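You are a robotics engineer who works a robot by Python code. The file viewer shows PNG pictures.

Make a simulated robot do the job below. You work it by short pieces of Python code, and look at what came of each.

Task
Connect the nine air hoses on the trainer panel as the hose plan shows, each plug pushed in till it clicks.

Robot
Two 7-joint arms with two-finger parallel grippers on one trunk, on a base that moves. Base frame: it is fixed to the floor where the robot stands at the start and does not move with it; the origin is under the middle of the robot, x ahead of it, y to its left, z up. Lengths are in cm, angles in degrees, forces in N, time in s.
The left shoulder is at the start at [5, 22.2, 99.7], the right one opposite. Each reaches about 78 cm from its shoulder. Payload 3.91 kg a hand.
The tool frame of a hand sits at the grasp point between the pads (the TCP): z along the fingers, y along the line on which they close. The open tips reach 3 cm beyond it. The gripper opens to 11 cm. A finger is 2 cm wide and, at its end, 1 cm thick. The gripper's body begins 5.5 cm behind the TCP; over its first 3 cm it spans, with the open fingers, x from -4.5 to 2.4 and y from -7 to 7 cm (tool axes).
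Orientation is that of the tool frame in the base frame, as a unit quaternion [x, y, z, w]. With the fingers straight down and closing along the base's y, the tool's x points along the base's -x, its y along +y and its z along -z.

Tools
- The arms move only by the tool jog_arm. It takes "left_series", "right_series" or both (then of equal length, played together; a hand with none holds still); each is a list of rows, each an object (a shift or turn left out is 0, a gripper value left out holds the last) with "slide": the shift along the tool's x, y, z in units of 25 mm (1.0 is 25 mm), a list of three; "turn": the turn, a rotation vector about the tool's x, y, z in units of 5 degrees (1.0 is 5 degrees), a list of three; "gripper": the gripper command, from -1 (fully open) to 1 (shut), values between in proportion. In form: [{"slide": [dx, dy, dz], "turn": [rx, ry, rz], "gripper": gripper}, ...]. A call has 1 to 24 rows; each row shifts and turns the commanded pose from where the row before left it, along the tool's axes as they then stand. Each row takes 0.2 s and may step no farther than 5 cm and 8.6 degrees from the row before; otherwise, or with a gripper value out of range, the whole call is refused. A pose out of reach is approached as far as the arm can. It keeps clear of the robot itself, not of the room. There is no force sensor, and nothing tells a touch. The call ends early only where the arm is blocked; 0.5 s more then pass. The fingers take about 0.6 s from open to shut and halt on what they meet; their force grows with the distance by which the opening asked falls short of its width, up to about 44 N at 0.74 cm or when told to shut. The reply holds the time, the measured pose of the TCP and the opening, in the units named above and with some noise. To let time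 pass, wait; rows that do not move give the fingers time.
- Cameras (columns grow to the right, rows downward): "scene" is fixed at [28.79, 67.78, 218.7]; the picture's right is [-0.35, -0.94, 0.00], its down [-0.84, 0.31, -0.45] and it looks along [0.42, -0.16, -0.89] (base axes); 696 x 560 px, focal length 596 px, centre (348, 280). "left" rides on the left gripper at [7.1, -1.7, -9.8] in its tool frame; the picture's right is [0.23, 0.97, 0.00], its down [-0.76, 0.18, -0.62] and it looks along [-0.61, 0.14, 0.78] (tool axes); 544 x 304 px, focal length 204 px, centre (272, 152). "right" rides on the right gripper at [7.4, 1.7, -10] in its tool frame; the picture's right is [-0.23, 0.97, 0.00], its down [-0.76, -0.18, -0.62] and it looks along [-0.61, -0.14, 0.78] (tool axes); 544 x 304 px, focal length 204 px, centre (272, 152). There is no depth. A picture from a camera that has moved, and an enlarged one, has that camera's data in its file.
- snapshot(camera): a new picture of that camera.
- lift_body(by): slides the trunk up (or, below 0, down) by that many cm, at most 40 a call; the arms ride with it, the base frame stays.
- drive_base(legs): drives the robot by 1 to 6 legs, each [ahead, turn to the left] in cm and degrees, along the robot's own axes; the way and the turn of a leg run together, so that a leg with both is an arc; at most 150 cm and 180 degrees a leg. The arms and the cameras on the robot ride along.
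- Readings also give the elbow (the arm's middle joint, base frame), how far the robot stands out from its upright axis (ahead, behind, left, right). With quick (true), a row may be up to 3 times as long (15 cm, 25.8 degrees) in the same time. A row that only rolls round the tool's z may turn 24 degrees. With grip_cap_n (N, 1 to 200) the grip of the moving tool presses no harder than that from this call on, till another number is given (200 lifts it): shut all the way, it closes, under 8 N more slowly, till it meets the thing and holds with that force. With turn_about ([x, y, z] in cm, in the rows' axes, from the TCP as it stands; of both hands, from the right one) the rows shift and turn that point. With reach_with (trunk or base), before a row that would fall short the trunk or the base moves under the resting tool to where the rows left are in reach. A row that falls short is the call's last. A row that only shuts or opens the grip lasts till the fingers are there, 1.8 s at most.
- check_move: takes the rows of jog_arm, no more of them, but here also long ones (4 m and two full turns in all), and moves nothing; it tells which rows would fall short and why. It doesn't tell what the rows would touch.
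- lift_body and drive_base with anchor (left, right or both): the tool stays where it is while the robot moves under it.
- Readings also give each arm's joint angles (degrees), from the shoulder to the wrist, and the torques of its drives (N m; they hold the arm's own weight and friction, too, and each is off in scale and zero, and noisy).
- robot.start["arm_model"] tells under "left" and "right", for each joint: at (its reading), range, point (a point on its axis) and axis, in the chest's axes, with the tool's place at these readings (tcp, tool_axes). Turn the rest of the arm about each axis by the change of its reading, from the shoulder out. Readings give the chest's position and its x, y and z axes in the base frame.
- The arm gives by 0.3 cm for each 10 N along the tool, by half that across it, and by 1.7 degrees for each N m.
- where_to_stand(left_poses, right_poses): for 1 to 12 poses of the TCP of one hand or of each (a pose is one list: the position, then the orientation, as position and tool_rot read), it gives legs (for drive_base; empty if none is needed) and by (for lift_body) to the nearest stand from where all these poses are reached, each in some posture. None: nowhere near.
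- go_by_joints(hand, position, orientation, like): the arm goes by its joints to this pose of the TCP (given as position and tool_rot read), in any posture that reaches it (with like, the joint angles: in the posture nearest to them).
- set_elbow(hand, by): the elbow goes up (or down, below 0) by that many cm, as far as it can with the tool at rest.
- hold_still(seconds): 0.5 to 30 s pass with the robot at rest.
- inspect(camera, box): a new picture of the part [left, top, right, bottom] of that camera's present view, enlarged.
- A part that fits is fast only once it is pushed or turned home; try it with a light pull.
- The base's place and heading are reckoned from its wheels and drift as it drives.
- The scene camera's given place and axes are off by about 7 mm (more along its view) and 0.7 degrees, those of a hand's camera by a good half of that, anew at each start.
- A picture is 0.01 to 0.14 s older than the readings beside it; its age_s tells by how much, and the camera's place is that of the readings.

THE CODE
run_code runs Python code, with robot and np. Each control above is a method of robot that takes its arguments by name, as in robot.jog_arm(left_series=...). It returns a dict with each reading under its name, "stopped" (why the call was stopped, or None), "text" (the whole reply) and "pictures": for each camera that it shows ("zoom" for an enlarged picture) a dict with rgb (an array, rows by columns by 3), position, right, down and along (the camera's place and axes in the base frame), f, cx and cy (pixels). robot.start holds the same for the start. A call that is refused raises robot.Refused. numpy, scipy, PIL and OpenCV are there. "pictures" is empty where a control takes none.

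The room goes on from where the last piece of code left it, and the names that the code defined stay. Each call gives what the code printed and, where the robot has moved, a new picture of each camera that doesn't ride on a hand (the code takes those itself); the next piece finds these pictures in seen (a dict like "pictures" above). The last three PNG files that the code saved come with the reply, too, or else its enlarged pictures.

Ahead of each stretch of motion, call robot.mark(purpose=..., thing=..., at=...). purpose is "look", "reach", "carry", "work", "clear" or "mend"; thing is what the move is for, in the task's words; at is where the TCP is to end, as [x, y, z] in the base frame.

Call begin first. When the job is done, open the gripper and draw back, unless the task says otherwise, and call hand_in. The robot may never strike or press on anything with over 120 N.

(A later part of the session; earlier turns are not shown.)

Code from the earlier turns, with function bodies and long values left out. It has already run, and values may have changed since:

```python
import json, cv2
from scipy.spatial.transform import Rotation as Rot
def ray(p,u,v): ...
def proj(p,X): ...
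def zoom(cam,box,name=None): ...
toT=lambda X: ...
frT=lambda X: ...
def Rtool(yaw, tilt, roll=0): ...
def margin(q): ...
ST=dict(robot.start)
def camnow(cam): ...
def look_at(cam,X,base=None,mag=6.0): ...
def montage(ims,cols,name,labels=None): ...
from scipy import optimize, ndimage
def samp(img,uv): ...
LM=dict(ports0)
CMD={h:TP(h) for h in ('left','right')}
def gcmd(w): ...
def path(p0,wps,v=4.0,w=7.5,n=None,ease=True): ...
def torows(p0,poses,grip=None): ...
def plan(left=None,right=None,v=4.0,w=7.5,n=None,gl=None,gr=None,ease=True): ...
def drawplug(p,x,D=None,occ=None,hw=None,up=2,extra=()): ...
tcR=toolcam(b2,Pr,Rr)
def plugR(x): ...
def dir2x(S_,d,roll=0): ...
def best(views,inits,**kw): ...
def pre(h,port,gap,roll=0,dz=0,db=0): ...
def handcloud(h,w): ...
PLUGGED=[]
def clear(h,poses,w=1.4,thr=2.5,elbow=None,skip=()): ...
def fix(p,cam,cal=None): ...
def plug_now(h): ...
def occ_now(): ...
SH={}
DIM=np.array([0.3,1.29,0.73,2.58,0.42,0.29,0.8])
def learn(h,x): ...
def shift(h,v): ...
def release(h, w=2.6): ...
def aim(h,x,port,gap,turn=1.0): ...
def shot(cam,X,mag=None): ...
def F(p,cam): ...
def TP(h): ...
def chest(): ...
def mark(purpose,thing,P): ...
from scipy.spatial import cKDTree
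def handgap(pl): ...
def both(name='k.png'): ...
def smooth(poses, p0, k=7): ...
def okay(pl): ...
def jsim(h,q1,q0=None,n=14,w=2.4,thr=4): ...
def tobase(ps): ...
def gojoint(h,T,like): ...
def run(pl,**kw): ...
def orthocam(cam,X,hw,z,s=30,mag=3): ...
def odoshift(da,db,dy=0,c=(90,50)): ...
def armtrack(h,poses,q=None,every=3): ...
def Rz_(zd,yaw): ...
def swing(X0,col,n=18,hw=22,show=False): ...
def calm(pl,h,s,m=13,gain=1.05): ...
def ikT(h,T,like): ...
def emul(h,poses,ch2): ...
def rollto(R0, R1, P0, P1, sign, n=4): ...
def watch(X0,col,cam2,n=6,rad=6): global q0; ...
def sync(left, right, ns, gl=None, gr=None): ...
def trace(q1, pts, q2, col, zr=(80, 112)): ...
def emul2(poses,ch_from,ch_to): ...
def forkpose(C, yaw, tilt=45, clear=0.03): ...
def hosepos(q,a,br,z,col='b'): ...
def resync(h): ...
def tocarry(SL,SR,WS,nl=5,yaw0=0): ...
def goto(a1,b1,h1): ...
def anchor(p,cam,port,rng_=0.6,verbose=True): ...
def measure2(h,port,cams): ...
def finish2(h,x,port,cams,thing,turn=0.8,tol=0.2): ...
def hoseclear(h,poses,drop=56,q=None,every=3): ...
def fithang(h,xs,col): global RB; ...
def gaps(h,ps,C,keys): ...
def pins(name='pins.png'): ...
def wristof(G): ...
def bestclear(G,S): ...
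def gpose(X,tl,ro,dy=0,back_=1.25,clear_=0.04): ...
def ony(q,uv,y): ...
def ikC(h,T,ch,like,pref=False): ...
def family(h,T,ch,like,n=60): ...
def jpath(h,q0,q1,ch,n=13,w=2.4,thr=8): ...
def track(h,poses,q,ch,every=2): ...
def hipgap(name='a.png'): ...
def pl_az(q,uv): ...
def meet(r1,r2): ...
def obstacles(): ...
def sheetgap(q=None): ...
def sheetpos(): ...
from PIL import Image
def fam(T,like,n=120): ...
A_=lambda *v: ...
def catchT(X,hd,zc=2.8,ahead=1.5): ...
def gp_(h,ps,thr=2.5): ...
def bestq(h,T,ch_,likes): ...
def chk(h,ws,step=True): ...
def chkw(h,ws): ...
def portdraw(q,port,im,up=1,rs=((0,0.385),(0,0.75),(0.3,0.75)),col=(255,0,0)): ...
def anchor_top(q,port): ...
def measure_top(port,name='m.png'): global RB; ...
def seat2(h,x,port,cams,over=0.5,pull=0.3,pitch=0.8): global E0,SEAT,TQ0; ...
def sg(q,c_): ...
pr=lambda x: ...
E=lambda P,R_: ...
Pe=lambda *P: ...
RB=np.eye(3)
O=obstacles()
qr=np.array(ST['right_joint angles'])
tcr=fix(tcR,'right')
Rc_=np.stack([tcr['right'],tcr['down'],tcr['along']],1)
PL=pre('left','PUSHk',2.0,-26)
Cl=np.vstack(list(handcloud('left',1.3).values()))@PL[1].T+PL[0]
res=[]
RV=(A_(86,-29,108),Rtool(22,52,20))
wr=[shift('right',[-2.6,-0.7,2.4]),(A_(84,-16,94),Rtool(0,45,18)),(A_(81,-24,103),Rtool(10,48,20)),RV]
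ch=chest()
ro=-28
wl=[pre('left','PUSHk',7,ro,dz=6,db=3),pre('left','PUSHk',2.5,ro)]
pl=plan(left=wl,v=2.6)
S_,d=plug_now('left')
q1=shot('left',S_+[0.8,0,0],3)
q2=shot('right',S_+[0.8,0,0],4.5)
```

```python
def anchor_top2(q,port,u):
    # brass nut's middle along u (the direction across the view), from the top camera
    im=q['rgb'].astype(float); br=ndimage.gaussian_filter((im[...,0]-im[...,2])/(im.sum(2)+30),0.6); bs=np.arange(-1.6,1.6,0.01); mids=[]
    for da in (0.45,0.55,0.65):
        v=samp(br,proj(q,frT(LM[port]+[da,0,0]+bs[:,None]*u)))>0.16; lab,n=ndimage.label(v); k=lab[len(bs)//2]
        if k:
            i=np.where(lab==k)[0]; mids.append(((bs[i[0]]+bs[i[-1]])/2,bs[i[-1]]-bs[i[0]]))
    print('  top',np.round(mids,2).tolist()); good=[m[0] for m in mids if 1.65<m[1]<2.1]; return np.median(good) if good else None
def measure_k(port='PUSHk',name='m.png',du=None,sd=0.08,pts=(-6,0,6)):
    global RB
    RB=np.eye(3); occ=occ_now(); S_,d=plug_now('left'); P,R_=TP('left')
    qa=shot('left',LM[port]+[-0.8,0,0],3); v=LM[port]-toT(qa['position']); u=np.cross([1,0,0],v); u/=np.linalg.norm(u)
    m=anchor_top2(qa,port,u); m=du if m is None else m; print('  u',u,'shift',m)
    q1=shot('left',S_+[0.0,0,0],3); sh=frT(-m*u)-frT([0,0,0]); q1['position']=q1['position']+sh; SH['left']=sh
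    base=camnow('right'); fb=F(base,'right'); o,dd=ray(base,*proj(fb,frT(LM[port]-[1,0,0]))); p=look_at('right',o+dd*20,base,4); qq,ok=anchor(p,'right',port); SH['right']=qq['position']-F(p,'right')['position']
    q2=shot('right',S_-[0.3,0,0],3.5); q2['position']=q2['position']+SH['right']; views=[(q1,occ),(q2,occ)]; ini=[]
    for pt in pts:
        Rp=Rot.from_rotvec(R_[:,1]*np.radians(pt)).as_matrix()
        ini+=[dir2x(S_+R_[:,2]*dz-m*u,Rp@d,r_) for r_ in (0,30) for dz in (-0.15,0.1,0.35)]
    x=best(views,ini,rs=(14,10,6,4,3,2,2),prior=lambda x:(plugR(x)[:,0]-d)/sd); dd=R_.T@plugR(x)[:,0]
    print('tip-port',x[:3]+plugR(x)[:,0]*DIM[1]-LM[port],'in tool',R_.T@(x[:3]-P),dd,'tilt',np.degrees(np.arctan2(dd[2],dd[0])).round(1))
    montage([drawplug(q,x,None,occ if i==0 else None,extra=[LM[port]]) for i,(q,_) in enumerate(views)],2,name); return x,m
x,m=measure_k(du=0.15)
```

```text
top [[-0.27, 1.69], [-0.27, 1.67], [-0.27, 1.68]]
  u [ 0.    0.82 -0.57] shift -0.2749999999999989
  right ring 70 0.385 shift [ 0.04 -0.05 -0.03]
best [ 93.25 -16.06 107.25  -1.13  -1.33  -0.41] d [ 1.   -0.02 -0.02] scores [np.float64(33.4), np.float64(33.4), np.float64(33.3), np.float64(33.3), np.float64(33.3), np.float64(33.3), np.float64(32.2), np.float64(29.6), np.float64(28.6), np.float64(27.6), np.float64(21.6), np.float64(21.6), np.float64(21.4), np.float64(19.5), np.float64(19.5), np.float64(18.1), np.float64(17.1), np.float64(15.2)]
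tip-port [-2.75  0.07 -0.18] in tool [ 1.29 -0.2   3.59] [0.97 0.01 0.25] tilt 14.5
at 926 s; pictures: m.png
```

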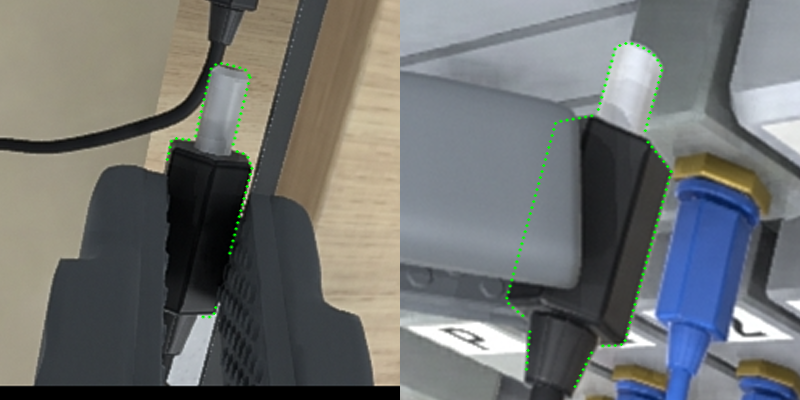

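```python
u=A_(0,0.82,-0.57); xc=x.copy(); xc[:3]-=0.11*u   # the dark side of the nut was cut off in the top view
t1=aim('left',xc,'PUSHk',0.4,0.9); learn('left',xc); print(gp_('left',(t1[0]+[1.69,0,0],t1[1]),2),chkw('left',[t1,(t1[0]+[2.6,0,0],t1[1])]))
mark('work','black plug into PUSHER',t1[0]+[1.69,0,0]); run(plan(left=[t1],n=4))
def anchor_top2(q,port,u):
    im=q['rgb'].astype(float); br=ndimage.gaussian_filter((im[...,0]+im[...,1]-2*im[...,2])/(im.sum(2)+15),0.6); bs=np.arange(-1.6,1.6,0.01); mids=[]
    for da in (0.4,0.5,0.6):
        v=samp(br,proj(q,frT(LM[port]+[da,0,0]+bs[:,None]*u)))>0.30; lab,n=ndimage.label(v); k=lab[len(bs)//2]
        if k:
            i=np.where(lab==k)[0]; mids.append(((bs[i[0]]+bs[i[-1]])/2,bs[i[-1]]-bs[i[0]]))
    print('  top',np.round(mids,2).tolist()); good=[m[0] for m in mids if 1.75<m[1]<2.05]; return np.median(good) if good else None
x,m=measure_k(du=-0.16,sd=0.03,pts=(0,))
```

```text
{'finger-panel': 1.3, 'finger-ports': 0.3, 'cam-plan': 0.8} ok
left err [-0.16  0.06  0.05] [ 0.03  0.31 -0.2 ] open 1.16 q [ -47.  141.   48.   90.  122.  -50. -114.] elb [ 73.  15. 130.]
  top [[-0.2, 1.7], [-0.2, 1.7], [-0.2, 1.71]]
  u [ 0.    0.82 -0.58] shift -0.16
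  right ring 67 0.383 shift [ 0.03 -0.04 -0.04]
best [ 95.62 -16.08 107.24   0.04  -0.4    0.47] d [ 1.    0.   -0.01] scores [np.float64(33.8), np.float64(32.2), np.float64(23.9), np.float64(22.8), np.float64(21.6), np.float64(21.5)]
tip-port [-0.37  0.07 -0.16] in tool [ 1.36 -0.15  3.68] [0.97 0.   0.25] tilt 14.5
at 927 s; pictures: scene, m.png
```

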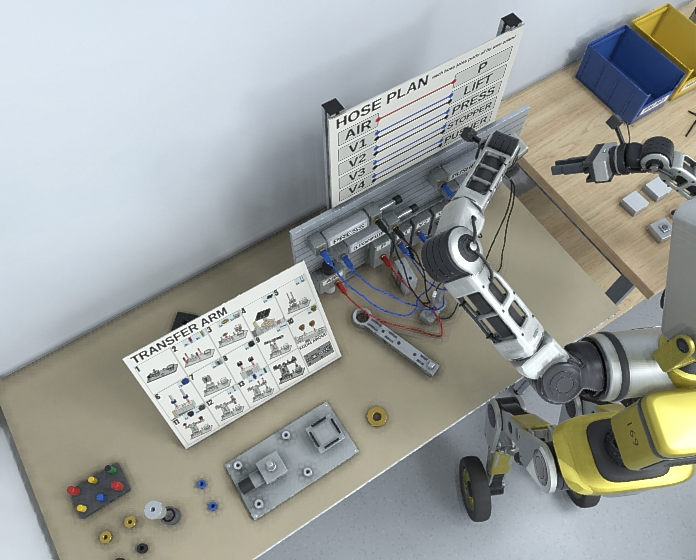

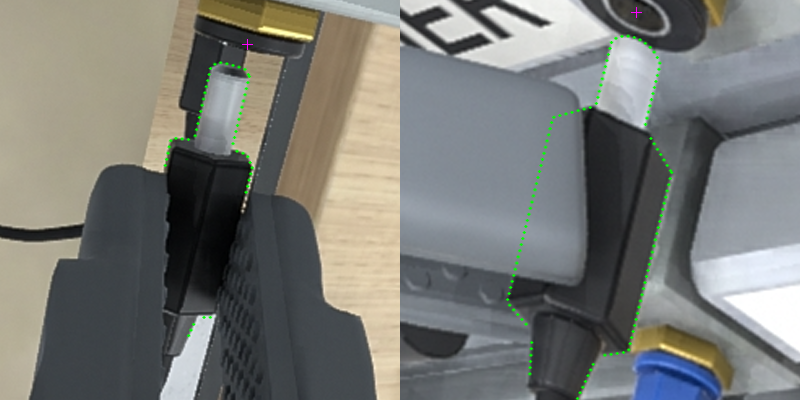

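```python
x_=x.copy(); x_[:3]+=0.04*u; SH['left']=frT(0.2*u)-frT([0,0,0])
ok=seat2('left',x_,'PUSHk',('left','right'),over=0.55,pull=0.6,pitch=0.8); print(ok,ST['left_opening'])
```

```text
left err [-0.73  0.08 -0.07] [ 0.22  0.78 -0.58] open 1.16 q [ -50.  142.   50.   85.  124.  -51. -118.] elb [ 73.  14. 129.]
push lag [-0.57  0.02 -0.12] F [11.07 -1.9  -0.03]
left err [ 0.46  0.12 -0.03] [-0.15 -0.52 -0.04] open 1.16 q [ -48.  141.   48.   88.  121.  -49. -115.] elb [ 73.  15. 130.]
pull lag [ 0.63  0.05 -0.08] F [-8.4   0.97  0.92]
True 1.16
at 929 s; pictures: scene, m.png
```

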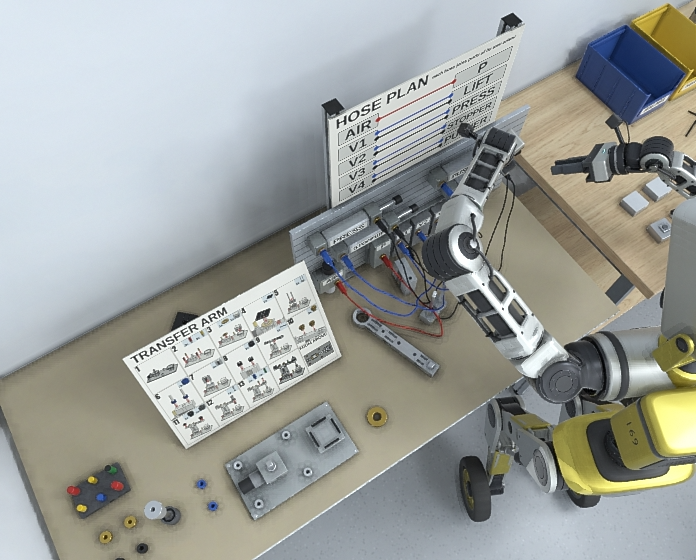

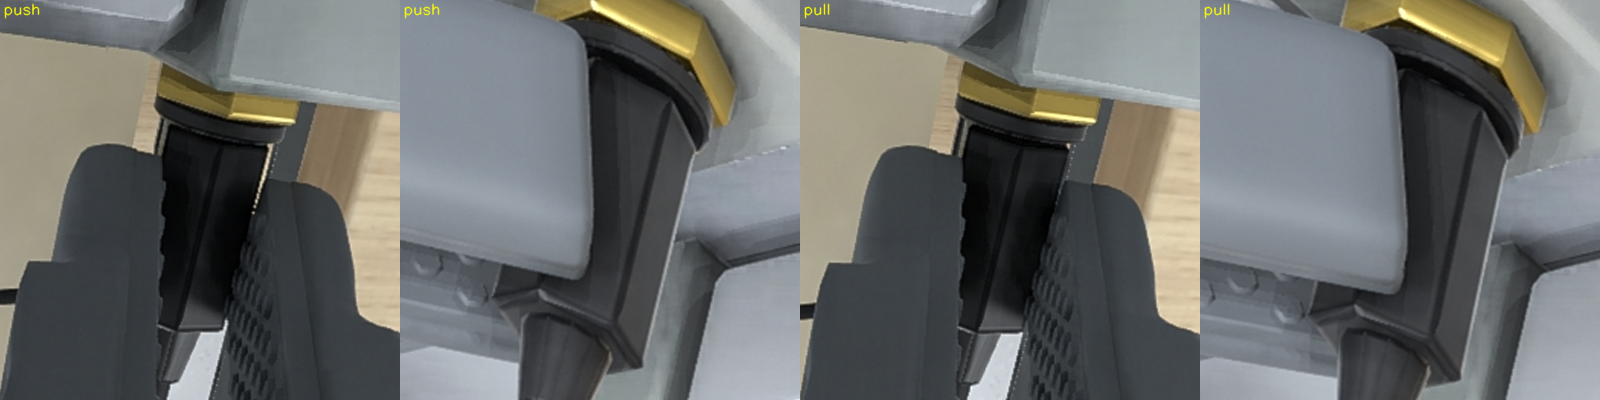

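```python
LF=(A_(70,6,122),Rtool(0,50,-10)); RF=(A_(68,-22,112),Rtool(15,55,10))
mark('clear','black plug in PUSHER',LF[0]); release('left',2.6); PLUGGED.append('PUSHk'); print(ST['left_opening'])
wl=[shift('left',[-1.8,1.6,3.2]),(A_(85,-6,118),Rtool(0,25,-22)),LF]; wr=[shift('right',[-2,0,0.5]),(A_(78,-26,110),Rtool(19,53,16)),RF]
pl=sync(wl,wr,[3,5,7]); n=len(pl['left'][0])
for h,w0 in (('left',2.6),('right',2.2)):
    g=[gcmd(w0)]*7+[-1.0]*(n-7); pl[h]=(pl[h][0],torows(CMD[h],pl[h][0],g))
clear('left',pl['left'][0],2.6,2); clear('right',pl['right'][0],2.2,3); handgap(pl)
if ST['left_opening']>2.3 and okay(pl): r=run(pl)
both('k.png')
```

```text
left err [-0.19  0.02  0.07] [ 0.    0.15 -0.2 ] open 2.55 q [ -49.  142.   49.   86.  122.  -50. -117.] elb [ 73.  14. 130.]
2.55
rows 16 max [(np.float64(2.8), np.float64(4.0)), (np.float64(1.6), np.float64(1.1))]
left clear: {'finger-panel': (1.6, 0), 'finger-ports': (0.74, 0), 'finger-plugPUSHk': (0.41, 0), 'cam-plan': (1.33, 0)}
right clear: {}
hand gap [11.0, 11.6, 12.3, 12.9, 13.6, 14.4, 15.2, 16.1, 17.1, 17.4, 17.8, 18.2, 18.8, 19.3, 20.0, 20.4]
16 left hand would fall short: row 15, 16 (row 15: joint 4 at its end (1 is at the shoulder); short by 1.0 cm and 1.0 degrees; the last pose is in reach with the trunk moved by -5.0 cm; with reach_with the robot looks for a place from which the rows are in reach)
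at 930 s; pictures: scene, k.png
```

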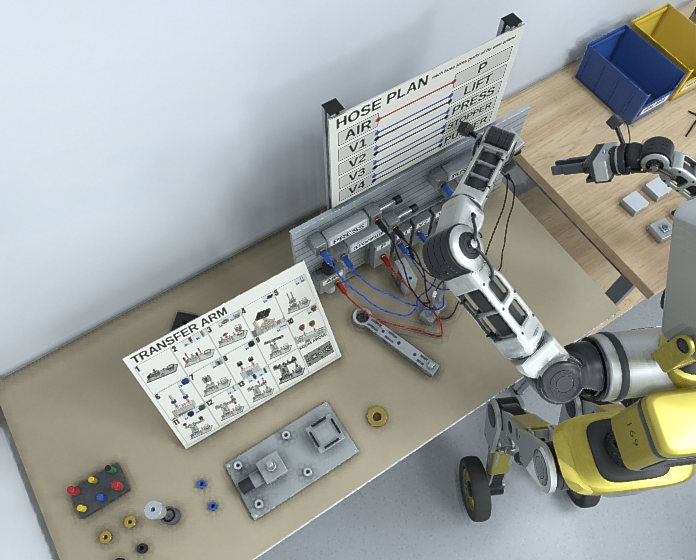

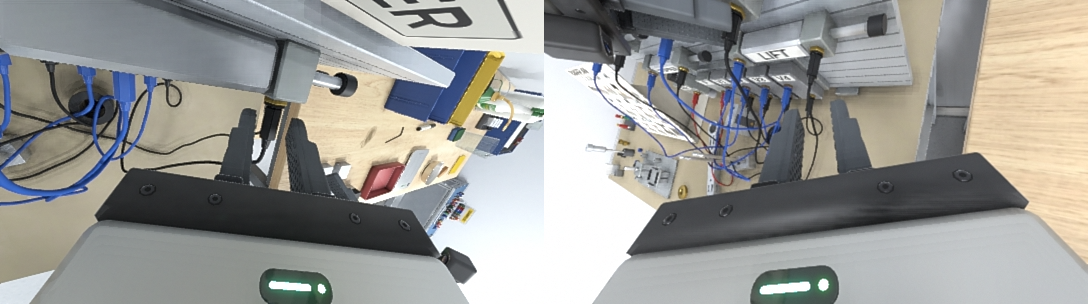

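```python
LF=(A_(74,-1,125),Rtool(0,42,-12)); RF=(A_(68,-26,112),Rtool(18,55,10))
wl=[shift('left',[-1.8,1.6,3.2]),(A_(85,-7,119),Rtool(0,25,-22)),LF]; wr=[shift('right',[-2,0,0.5]),(A_(78,-28,110),Rtool(20,53,16)),RF]
pl=sync(wl,wr,[3,5,6]); n=len(pl['left'][0])
for h,w0 in (('left',2.6),('right',2.2)):
    g=[gcmd(w0)]*7+[-1.0]*(n-7); pl[h]=(pl[h][0],torows(CMD[h],pl[h][0],g))
handgap(pl); mark('clear','black plug in PUSHER',LF[0])
if okay(pl): r=run(pl)
both('k.png'); pins()
```

```text
rows 15 max [(np.float64(2.4), np.float64(3.3)), (np.float64(1.7), np.float64(1.1))]
hand gap [11.0, 11.6, 12.3, 13.0, 14.0, 15.0, 16.1, 17.2, 18.2, 18.8, 19.1, 19.5, 19.8, 20.2, 20.4]
left err [-0.2  -0.06  0.23] [0.05 0.07 0.  ] open 10.97 q [  8. 132.  46. 130. 114. -80. -88.] elb [ 58.  29. 136.]
right err [ 0.11 -0.01 -0.14] [0.24 0.09 0.25] open 10.99 q [  78.   43.  -58.  136. -114.   70.   54.] elb [ 34. -57. 111.]
at 934 s; pictures: scene, k.png, pins.png
```

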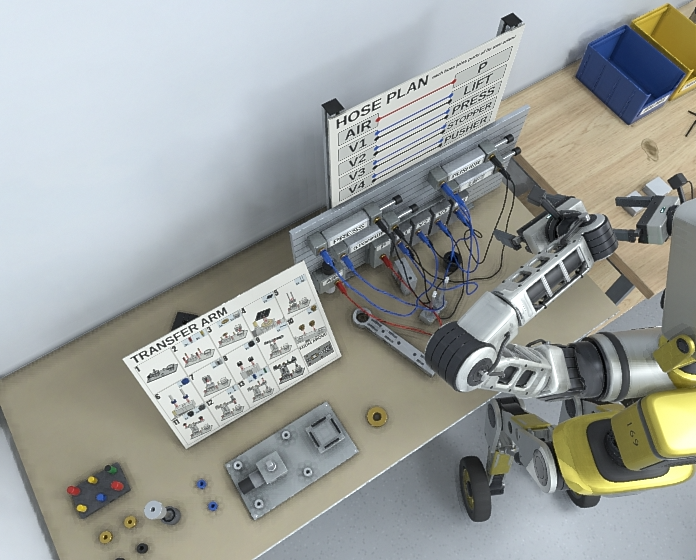

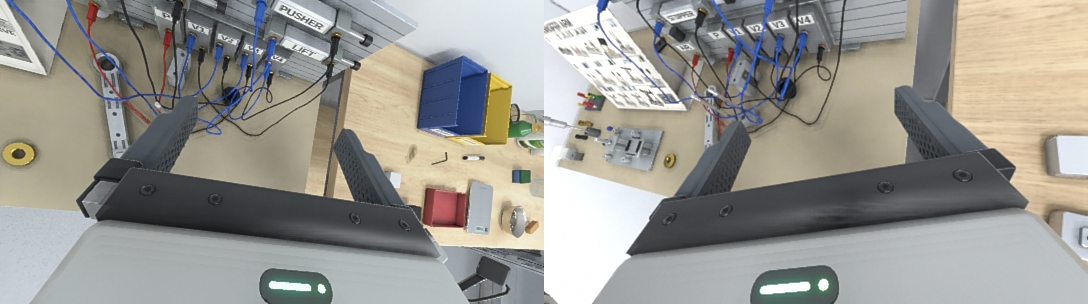

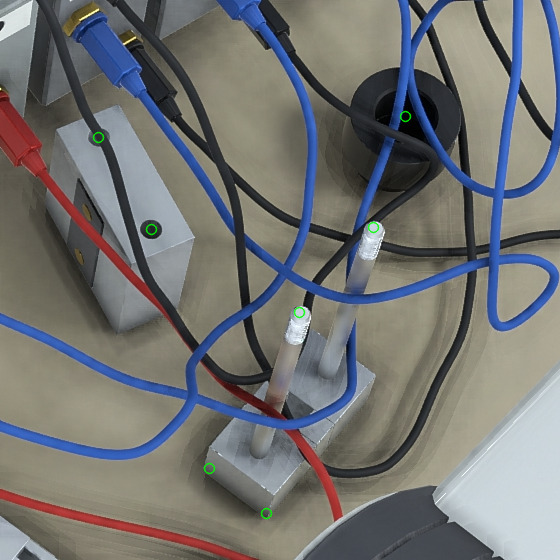

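```python
order=['AIR','P','V1b','LIFTb','V1k','LIFTk','V2b','PRESSb','V2k','PRESSk','V3b','STOPb','V3k','STOPk','V4b','PUSHb','V4k','PUSHk']
def closeup(cam,k,hw=2.8):
    X=LM[k]-[1.1,0,0]; fb=F(camnow(cam),cam); uv=proj(fb,frT(X)); W_,H_=(696,560) if cam=='scene' else (544,304)
    if not(3<uv[0]<W_-3 and 3<uv[1]<H_-3): return np.zeros((260,260,3),np.uint8)
    q=shot(cam,X,6); c=proj(q,frT(X)); h_=q['f']/np.linalg.norm(frT(X)-q['position'])*hw; up=130/h_
    M=np.array([[up,0,(h_-c[0])*up],[0,up,(h_-c[1])*up]],float); return cv2.warpAffine(q['rgb'],M,(260,260),flags=cv2.INTER_CUBIC)
montage([closeup('scene',k) for k in order],6,'a.png',order)
montage([closeup('left',k) for k in order],6,'b.png',order)
zoom('scene',[270,20,550,350],'z.png'); print(sorted(PLUGGED),len(PLUGGED))
```

```text
['AIR', 'LIFTb', 'LIFTk', 'P', 'PRESSb', 'PRESSk', 'PUSHb', 'PUSHk', 'STOPb', 'STOPk', 'V1b', 'V1k', 'V2b', 'V2k', 'V3b', 'V3k', 'V4b', 'V4k'] 18
at 934 s; pictures: a.png, b.png, z.png
```

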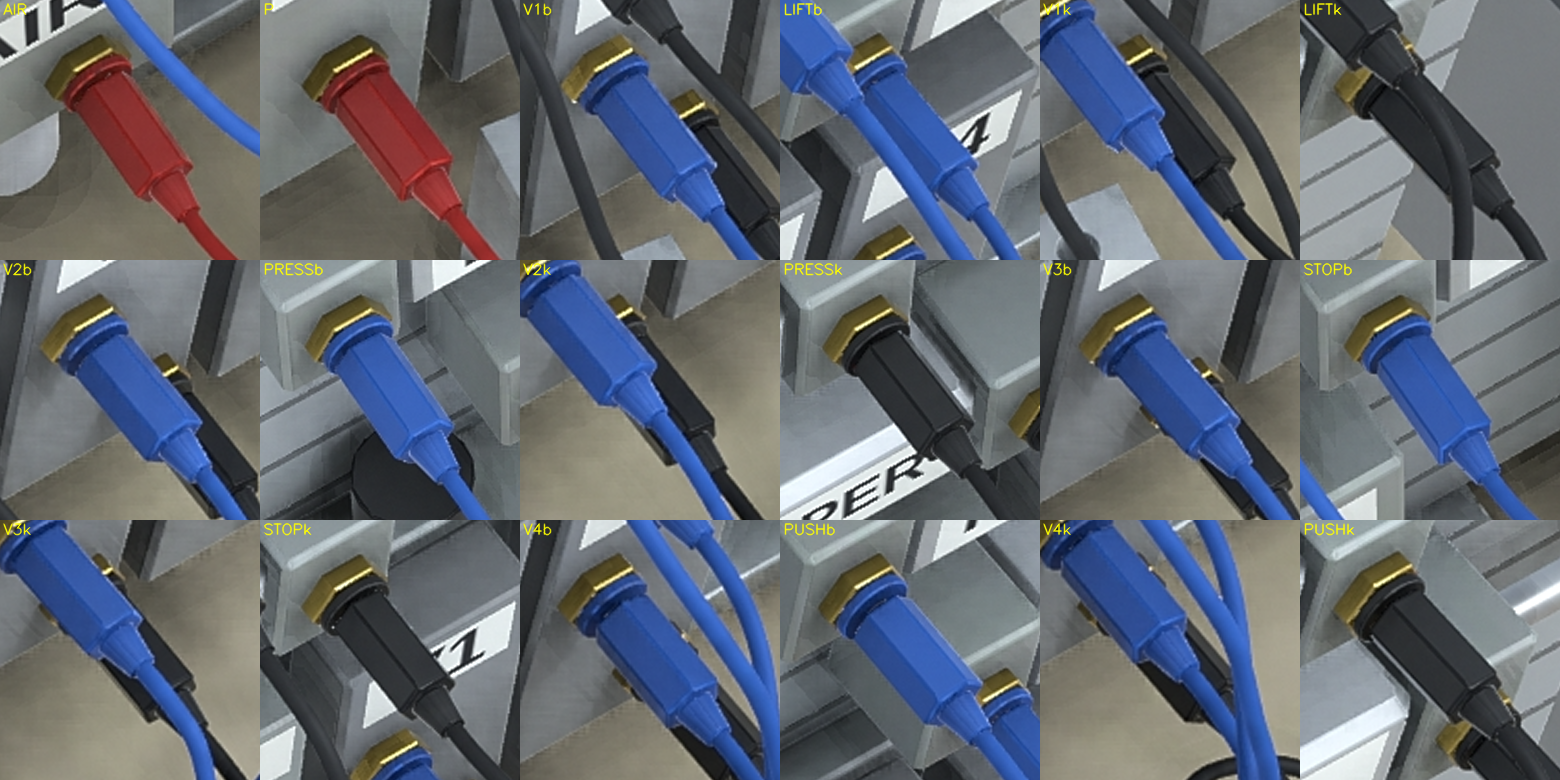

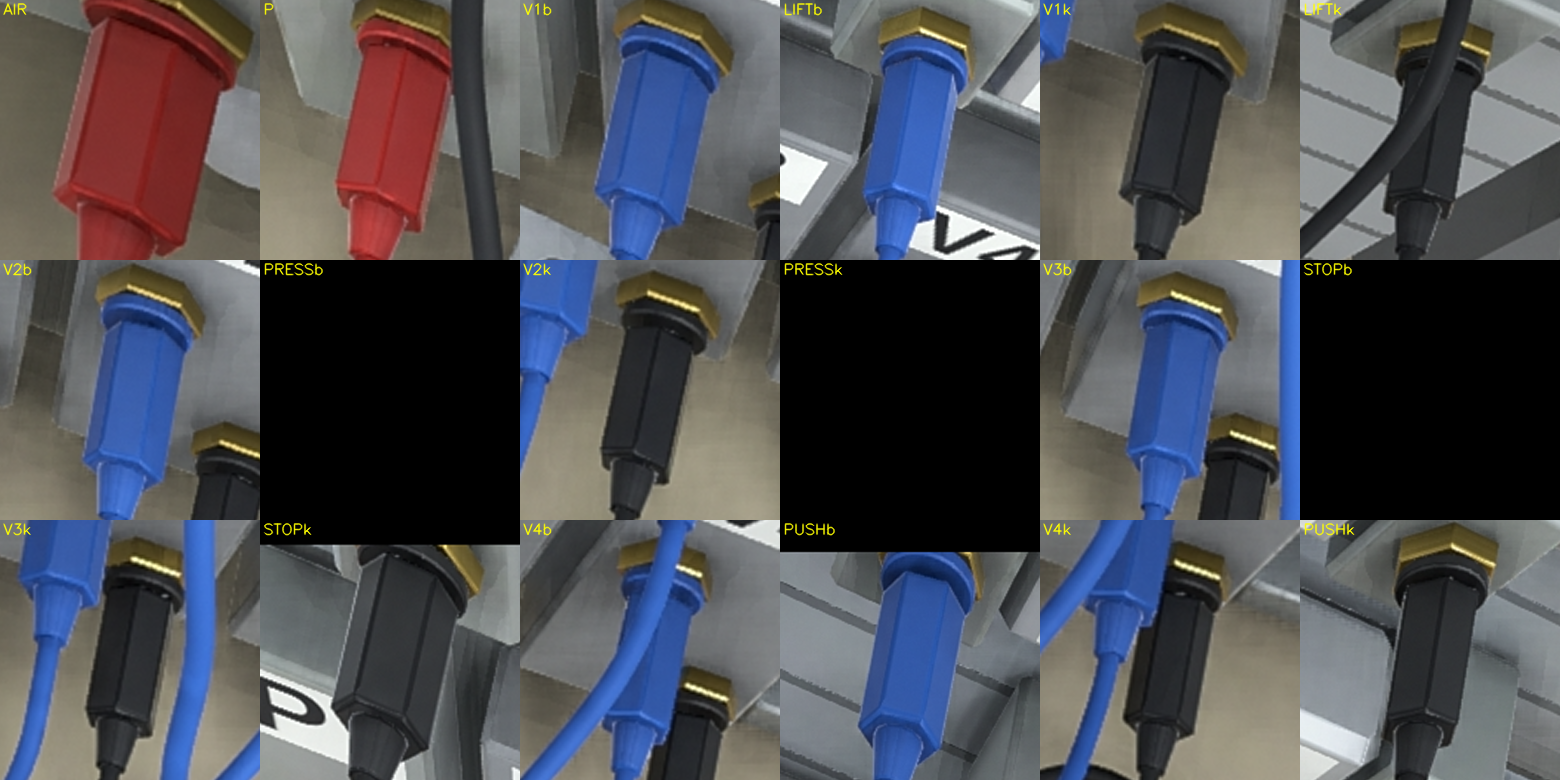

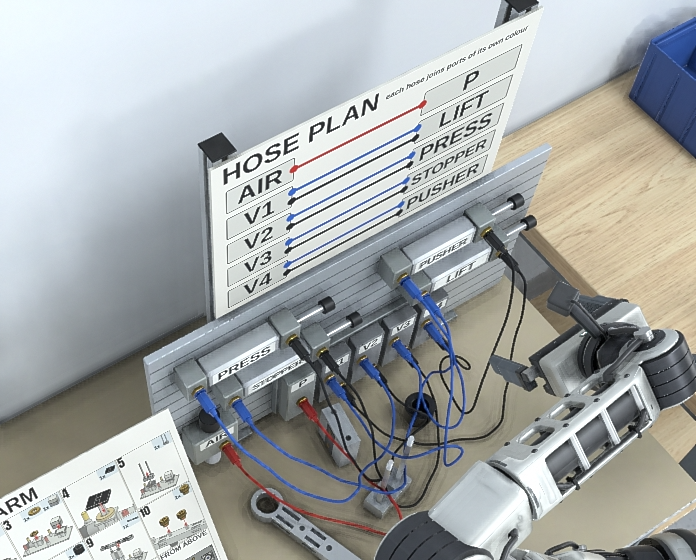

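```python
s0=robot.start['pictures']['scene']['rgb']; s1=robot.snapshot(camera='scene')['pictures']['scene']['rgb']
df=np.abs(cv2.GaussianBlur(s0,(3,3),0).astype(int)-cv2.GaussianBlur(s1,(3,3),0).astype(int)).max(2)
Image.fromarray(np.hstack([s0,s1])).save('a.png'); Image.fromarray(np.clip(df*3,0,255).astype(np.uint8)).resize((1044,840)).save('b.png')
zoom('scene',[330,220,530,380],'z.png'); print(ST['left_opening'],ST['right_opening'])
```

```text
10.97 10.99
at 934 s; pictures: a.png, b.png, z.png
```

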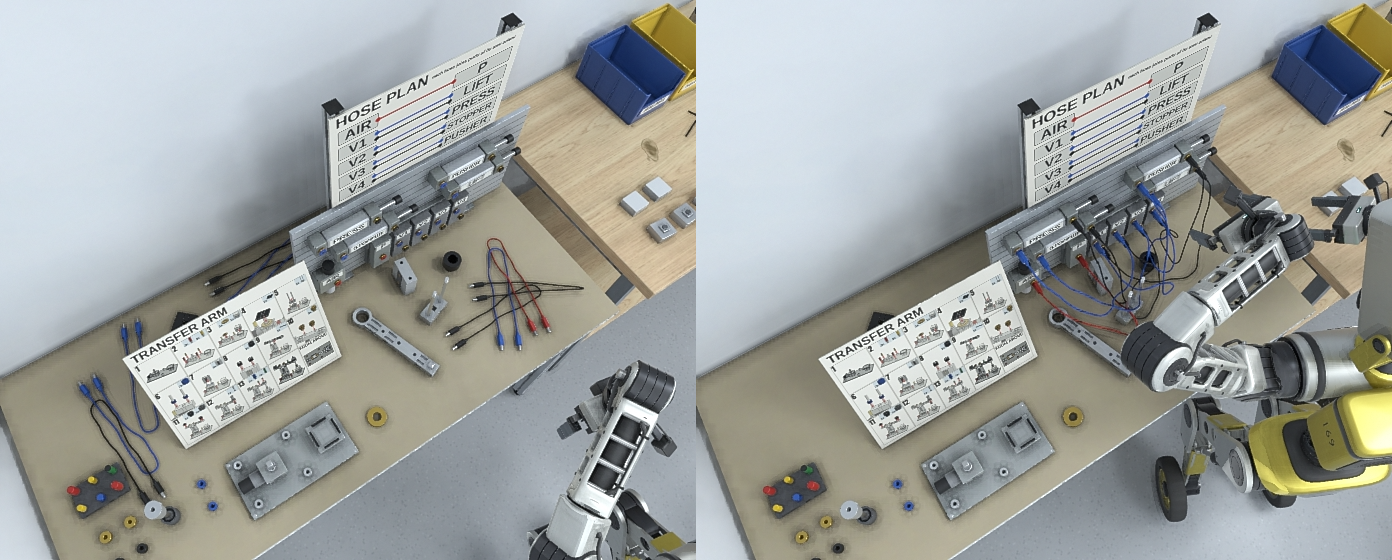

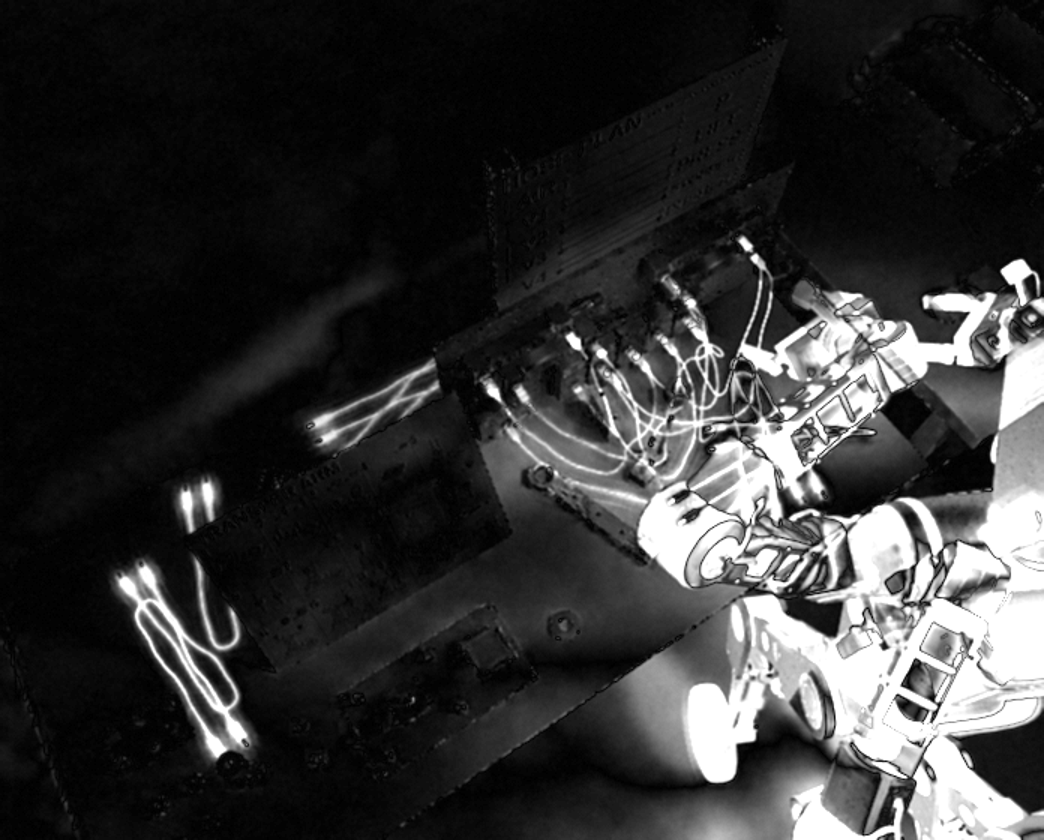

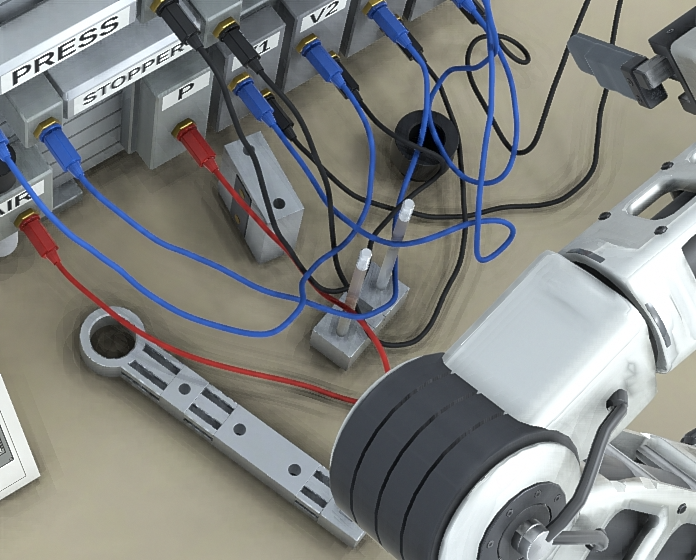

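Request:
hand_in()

```text
Handed in.
```

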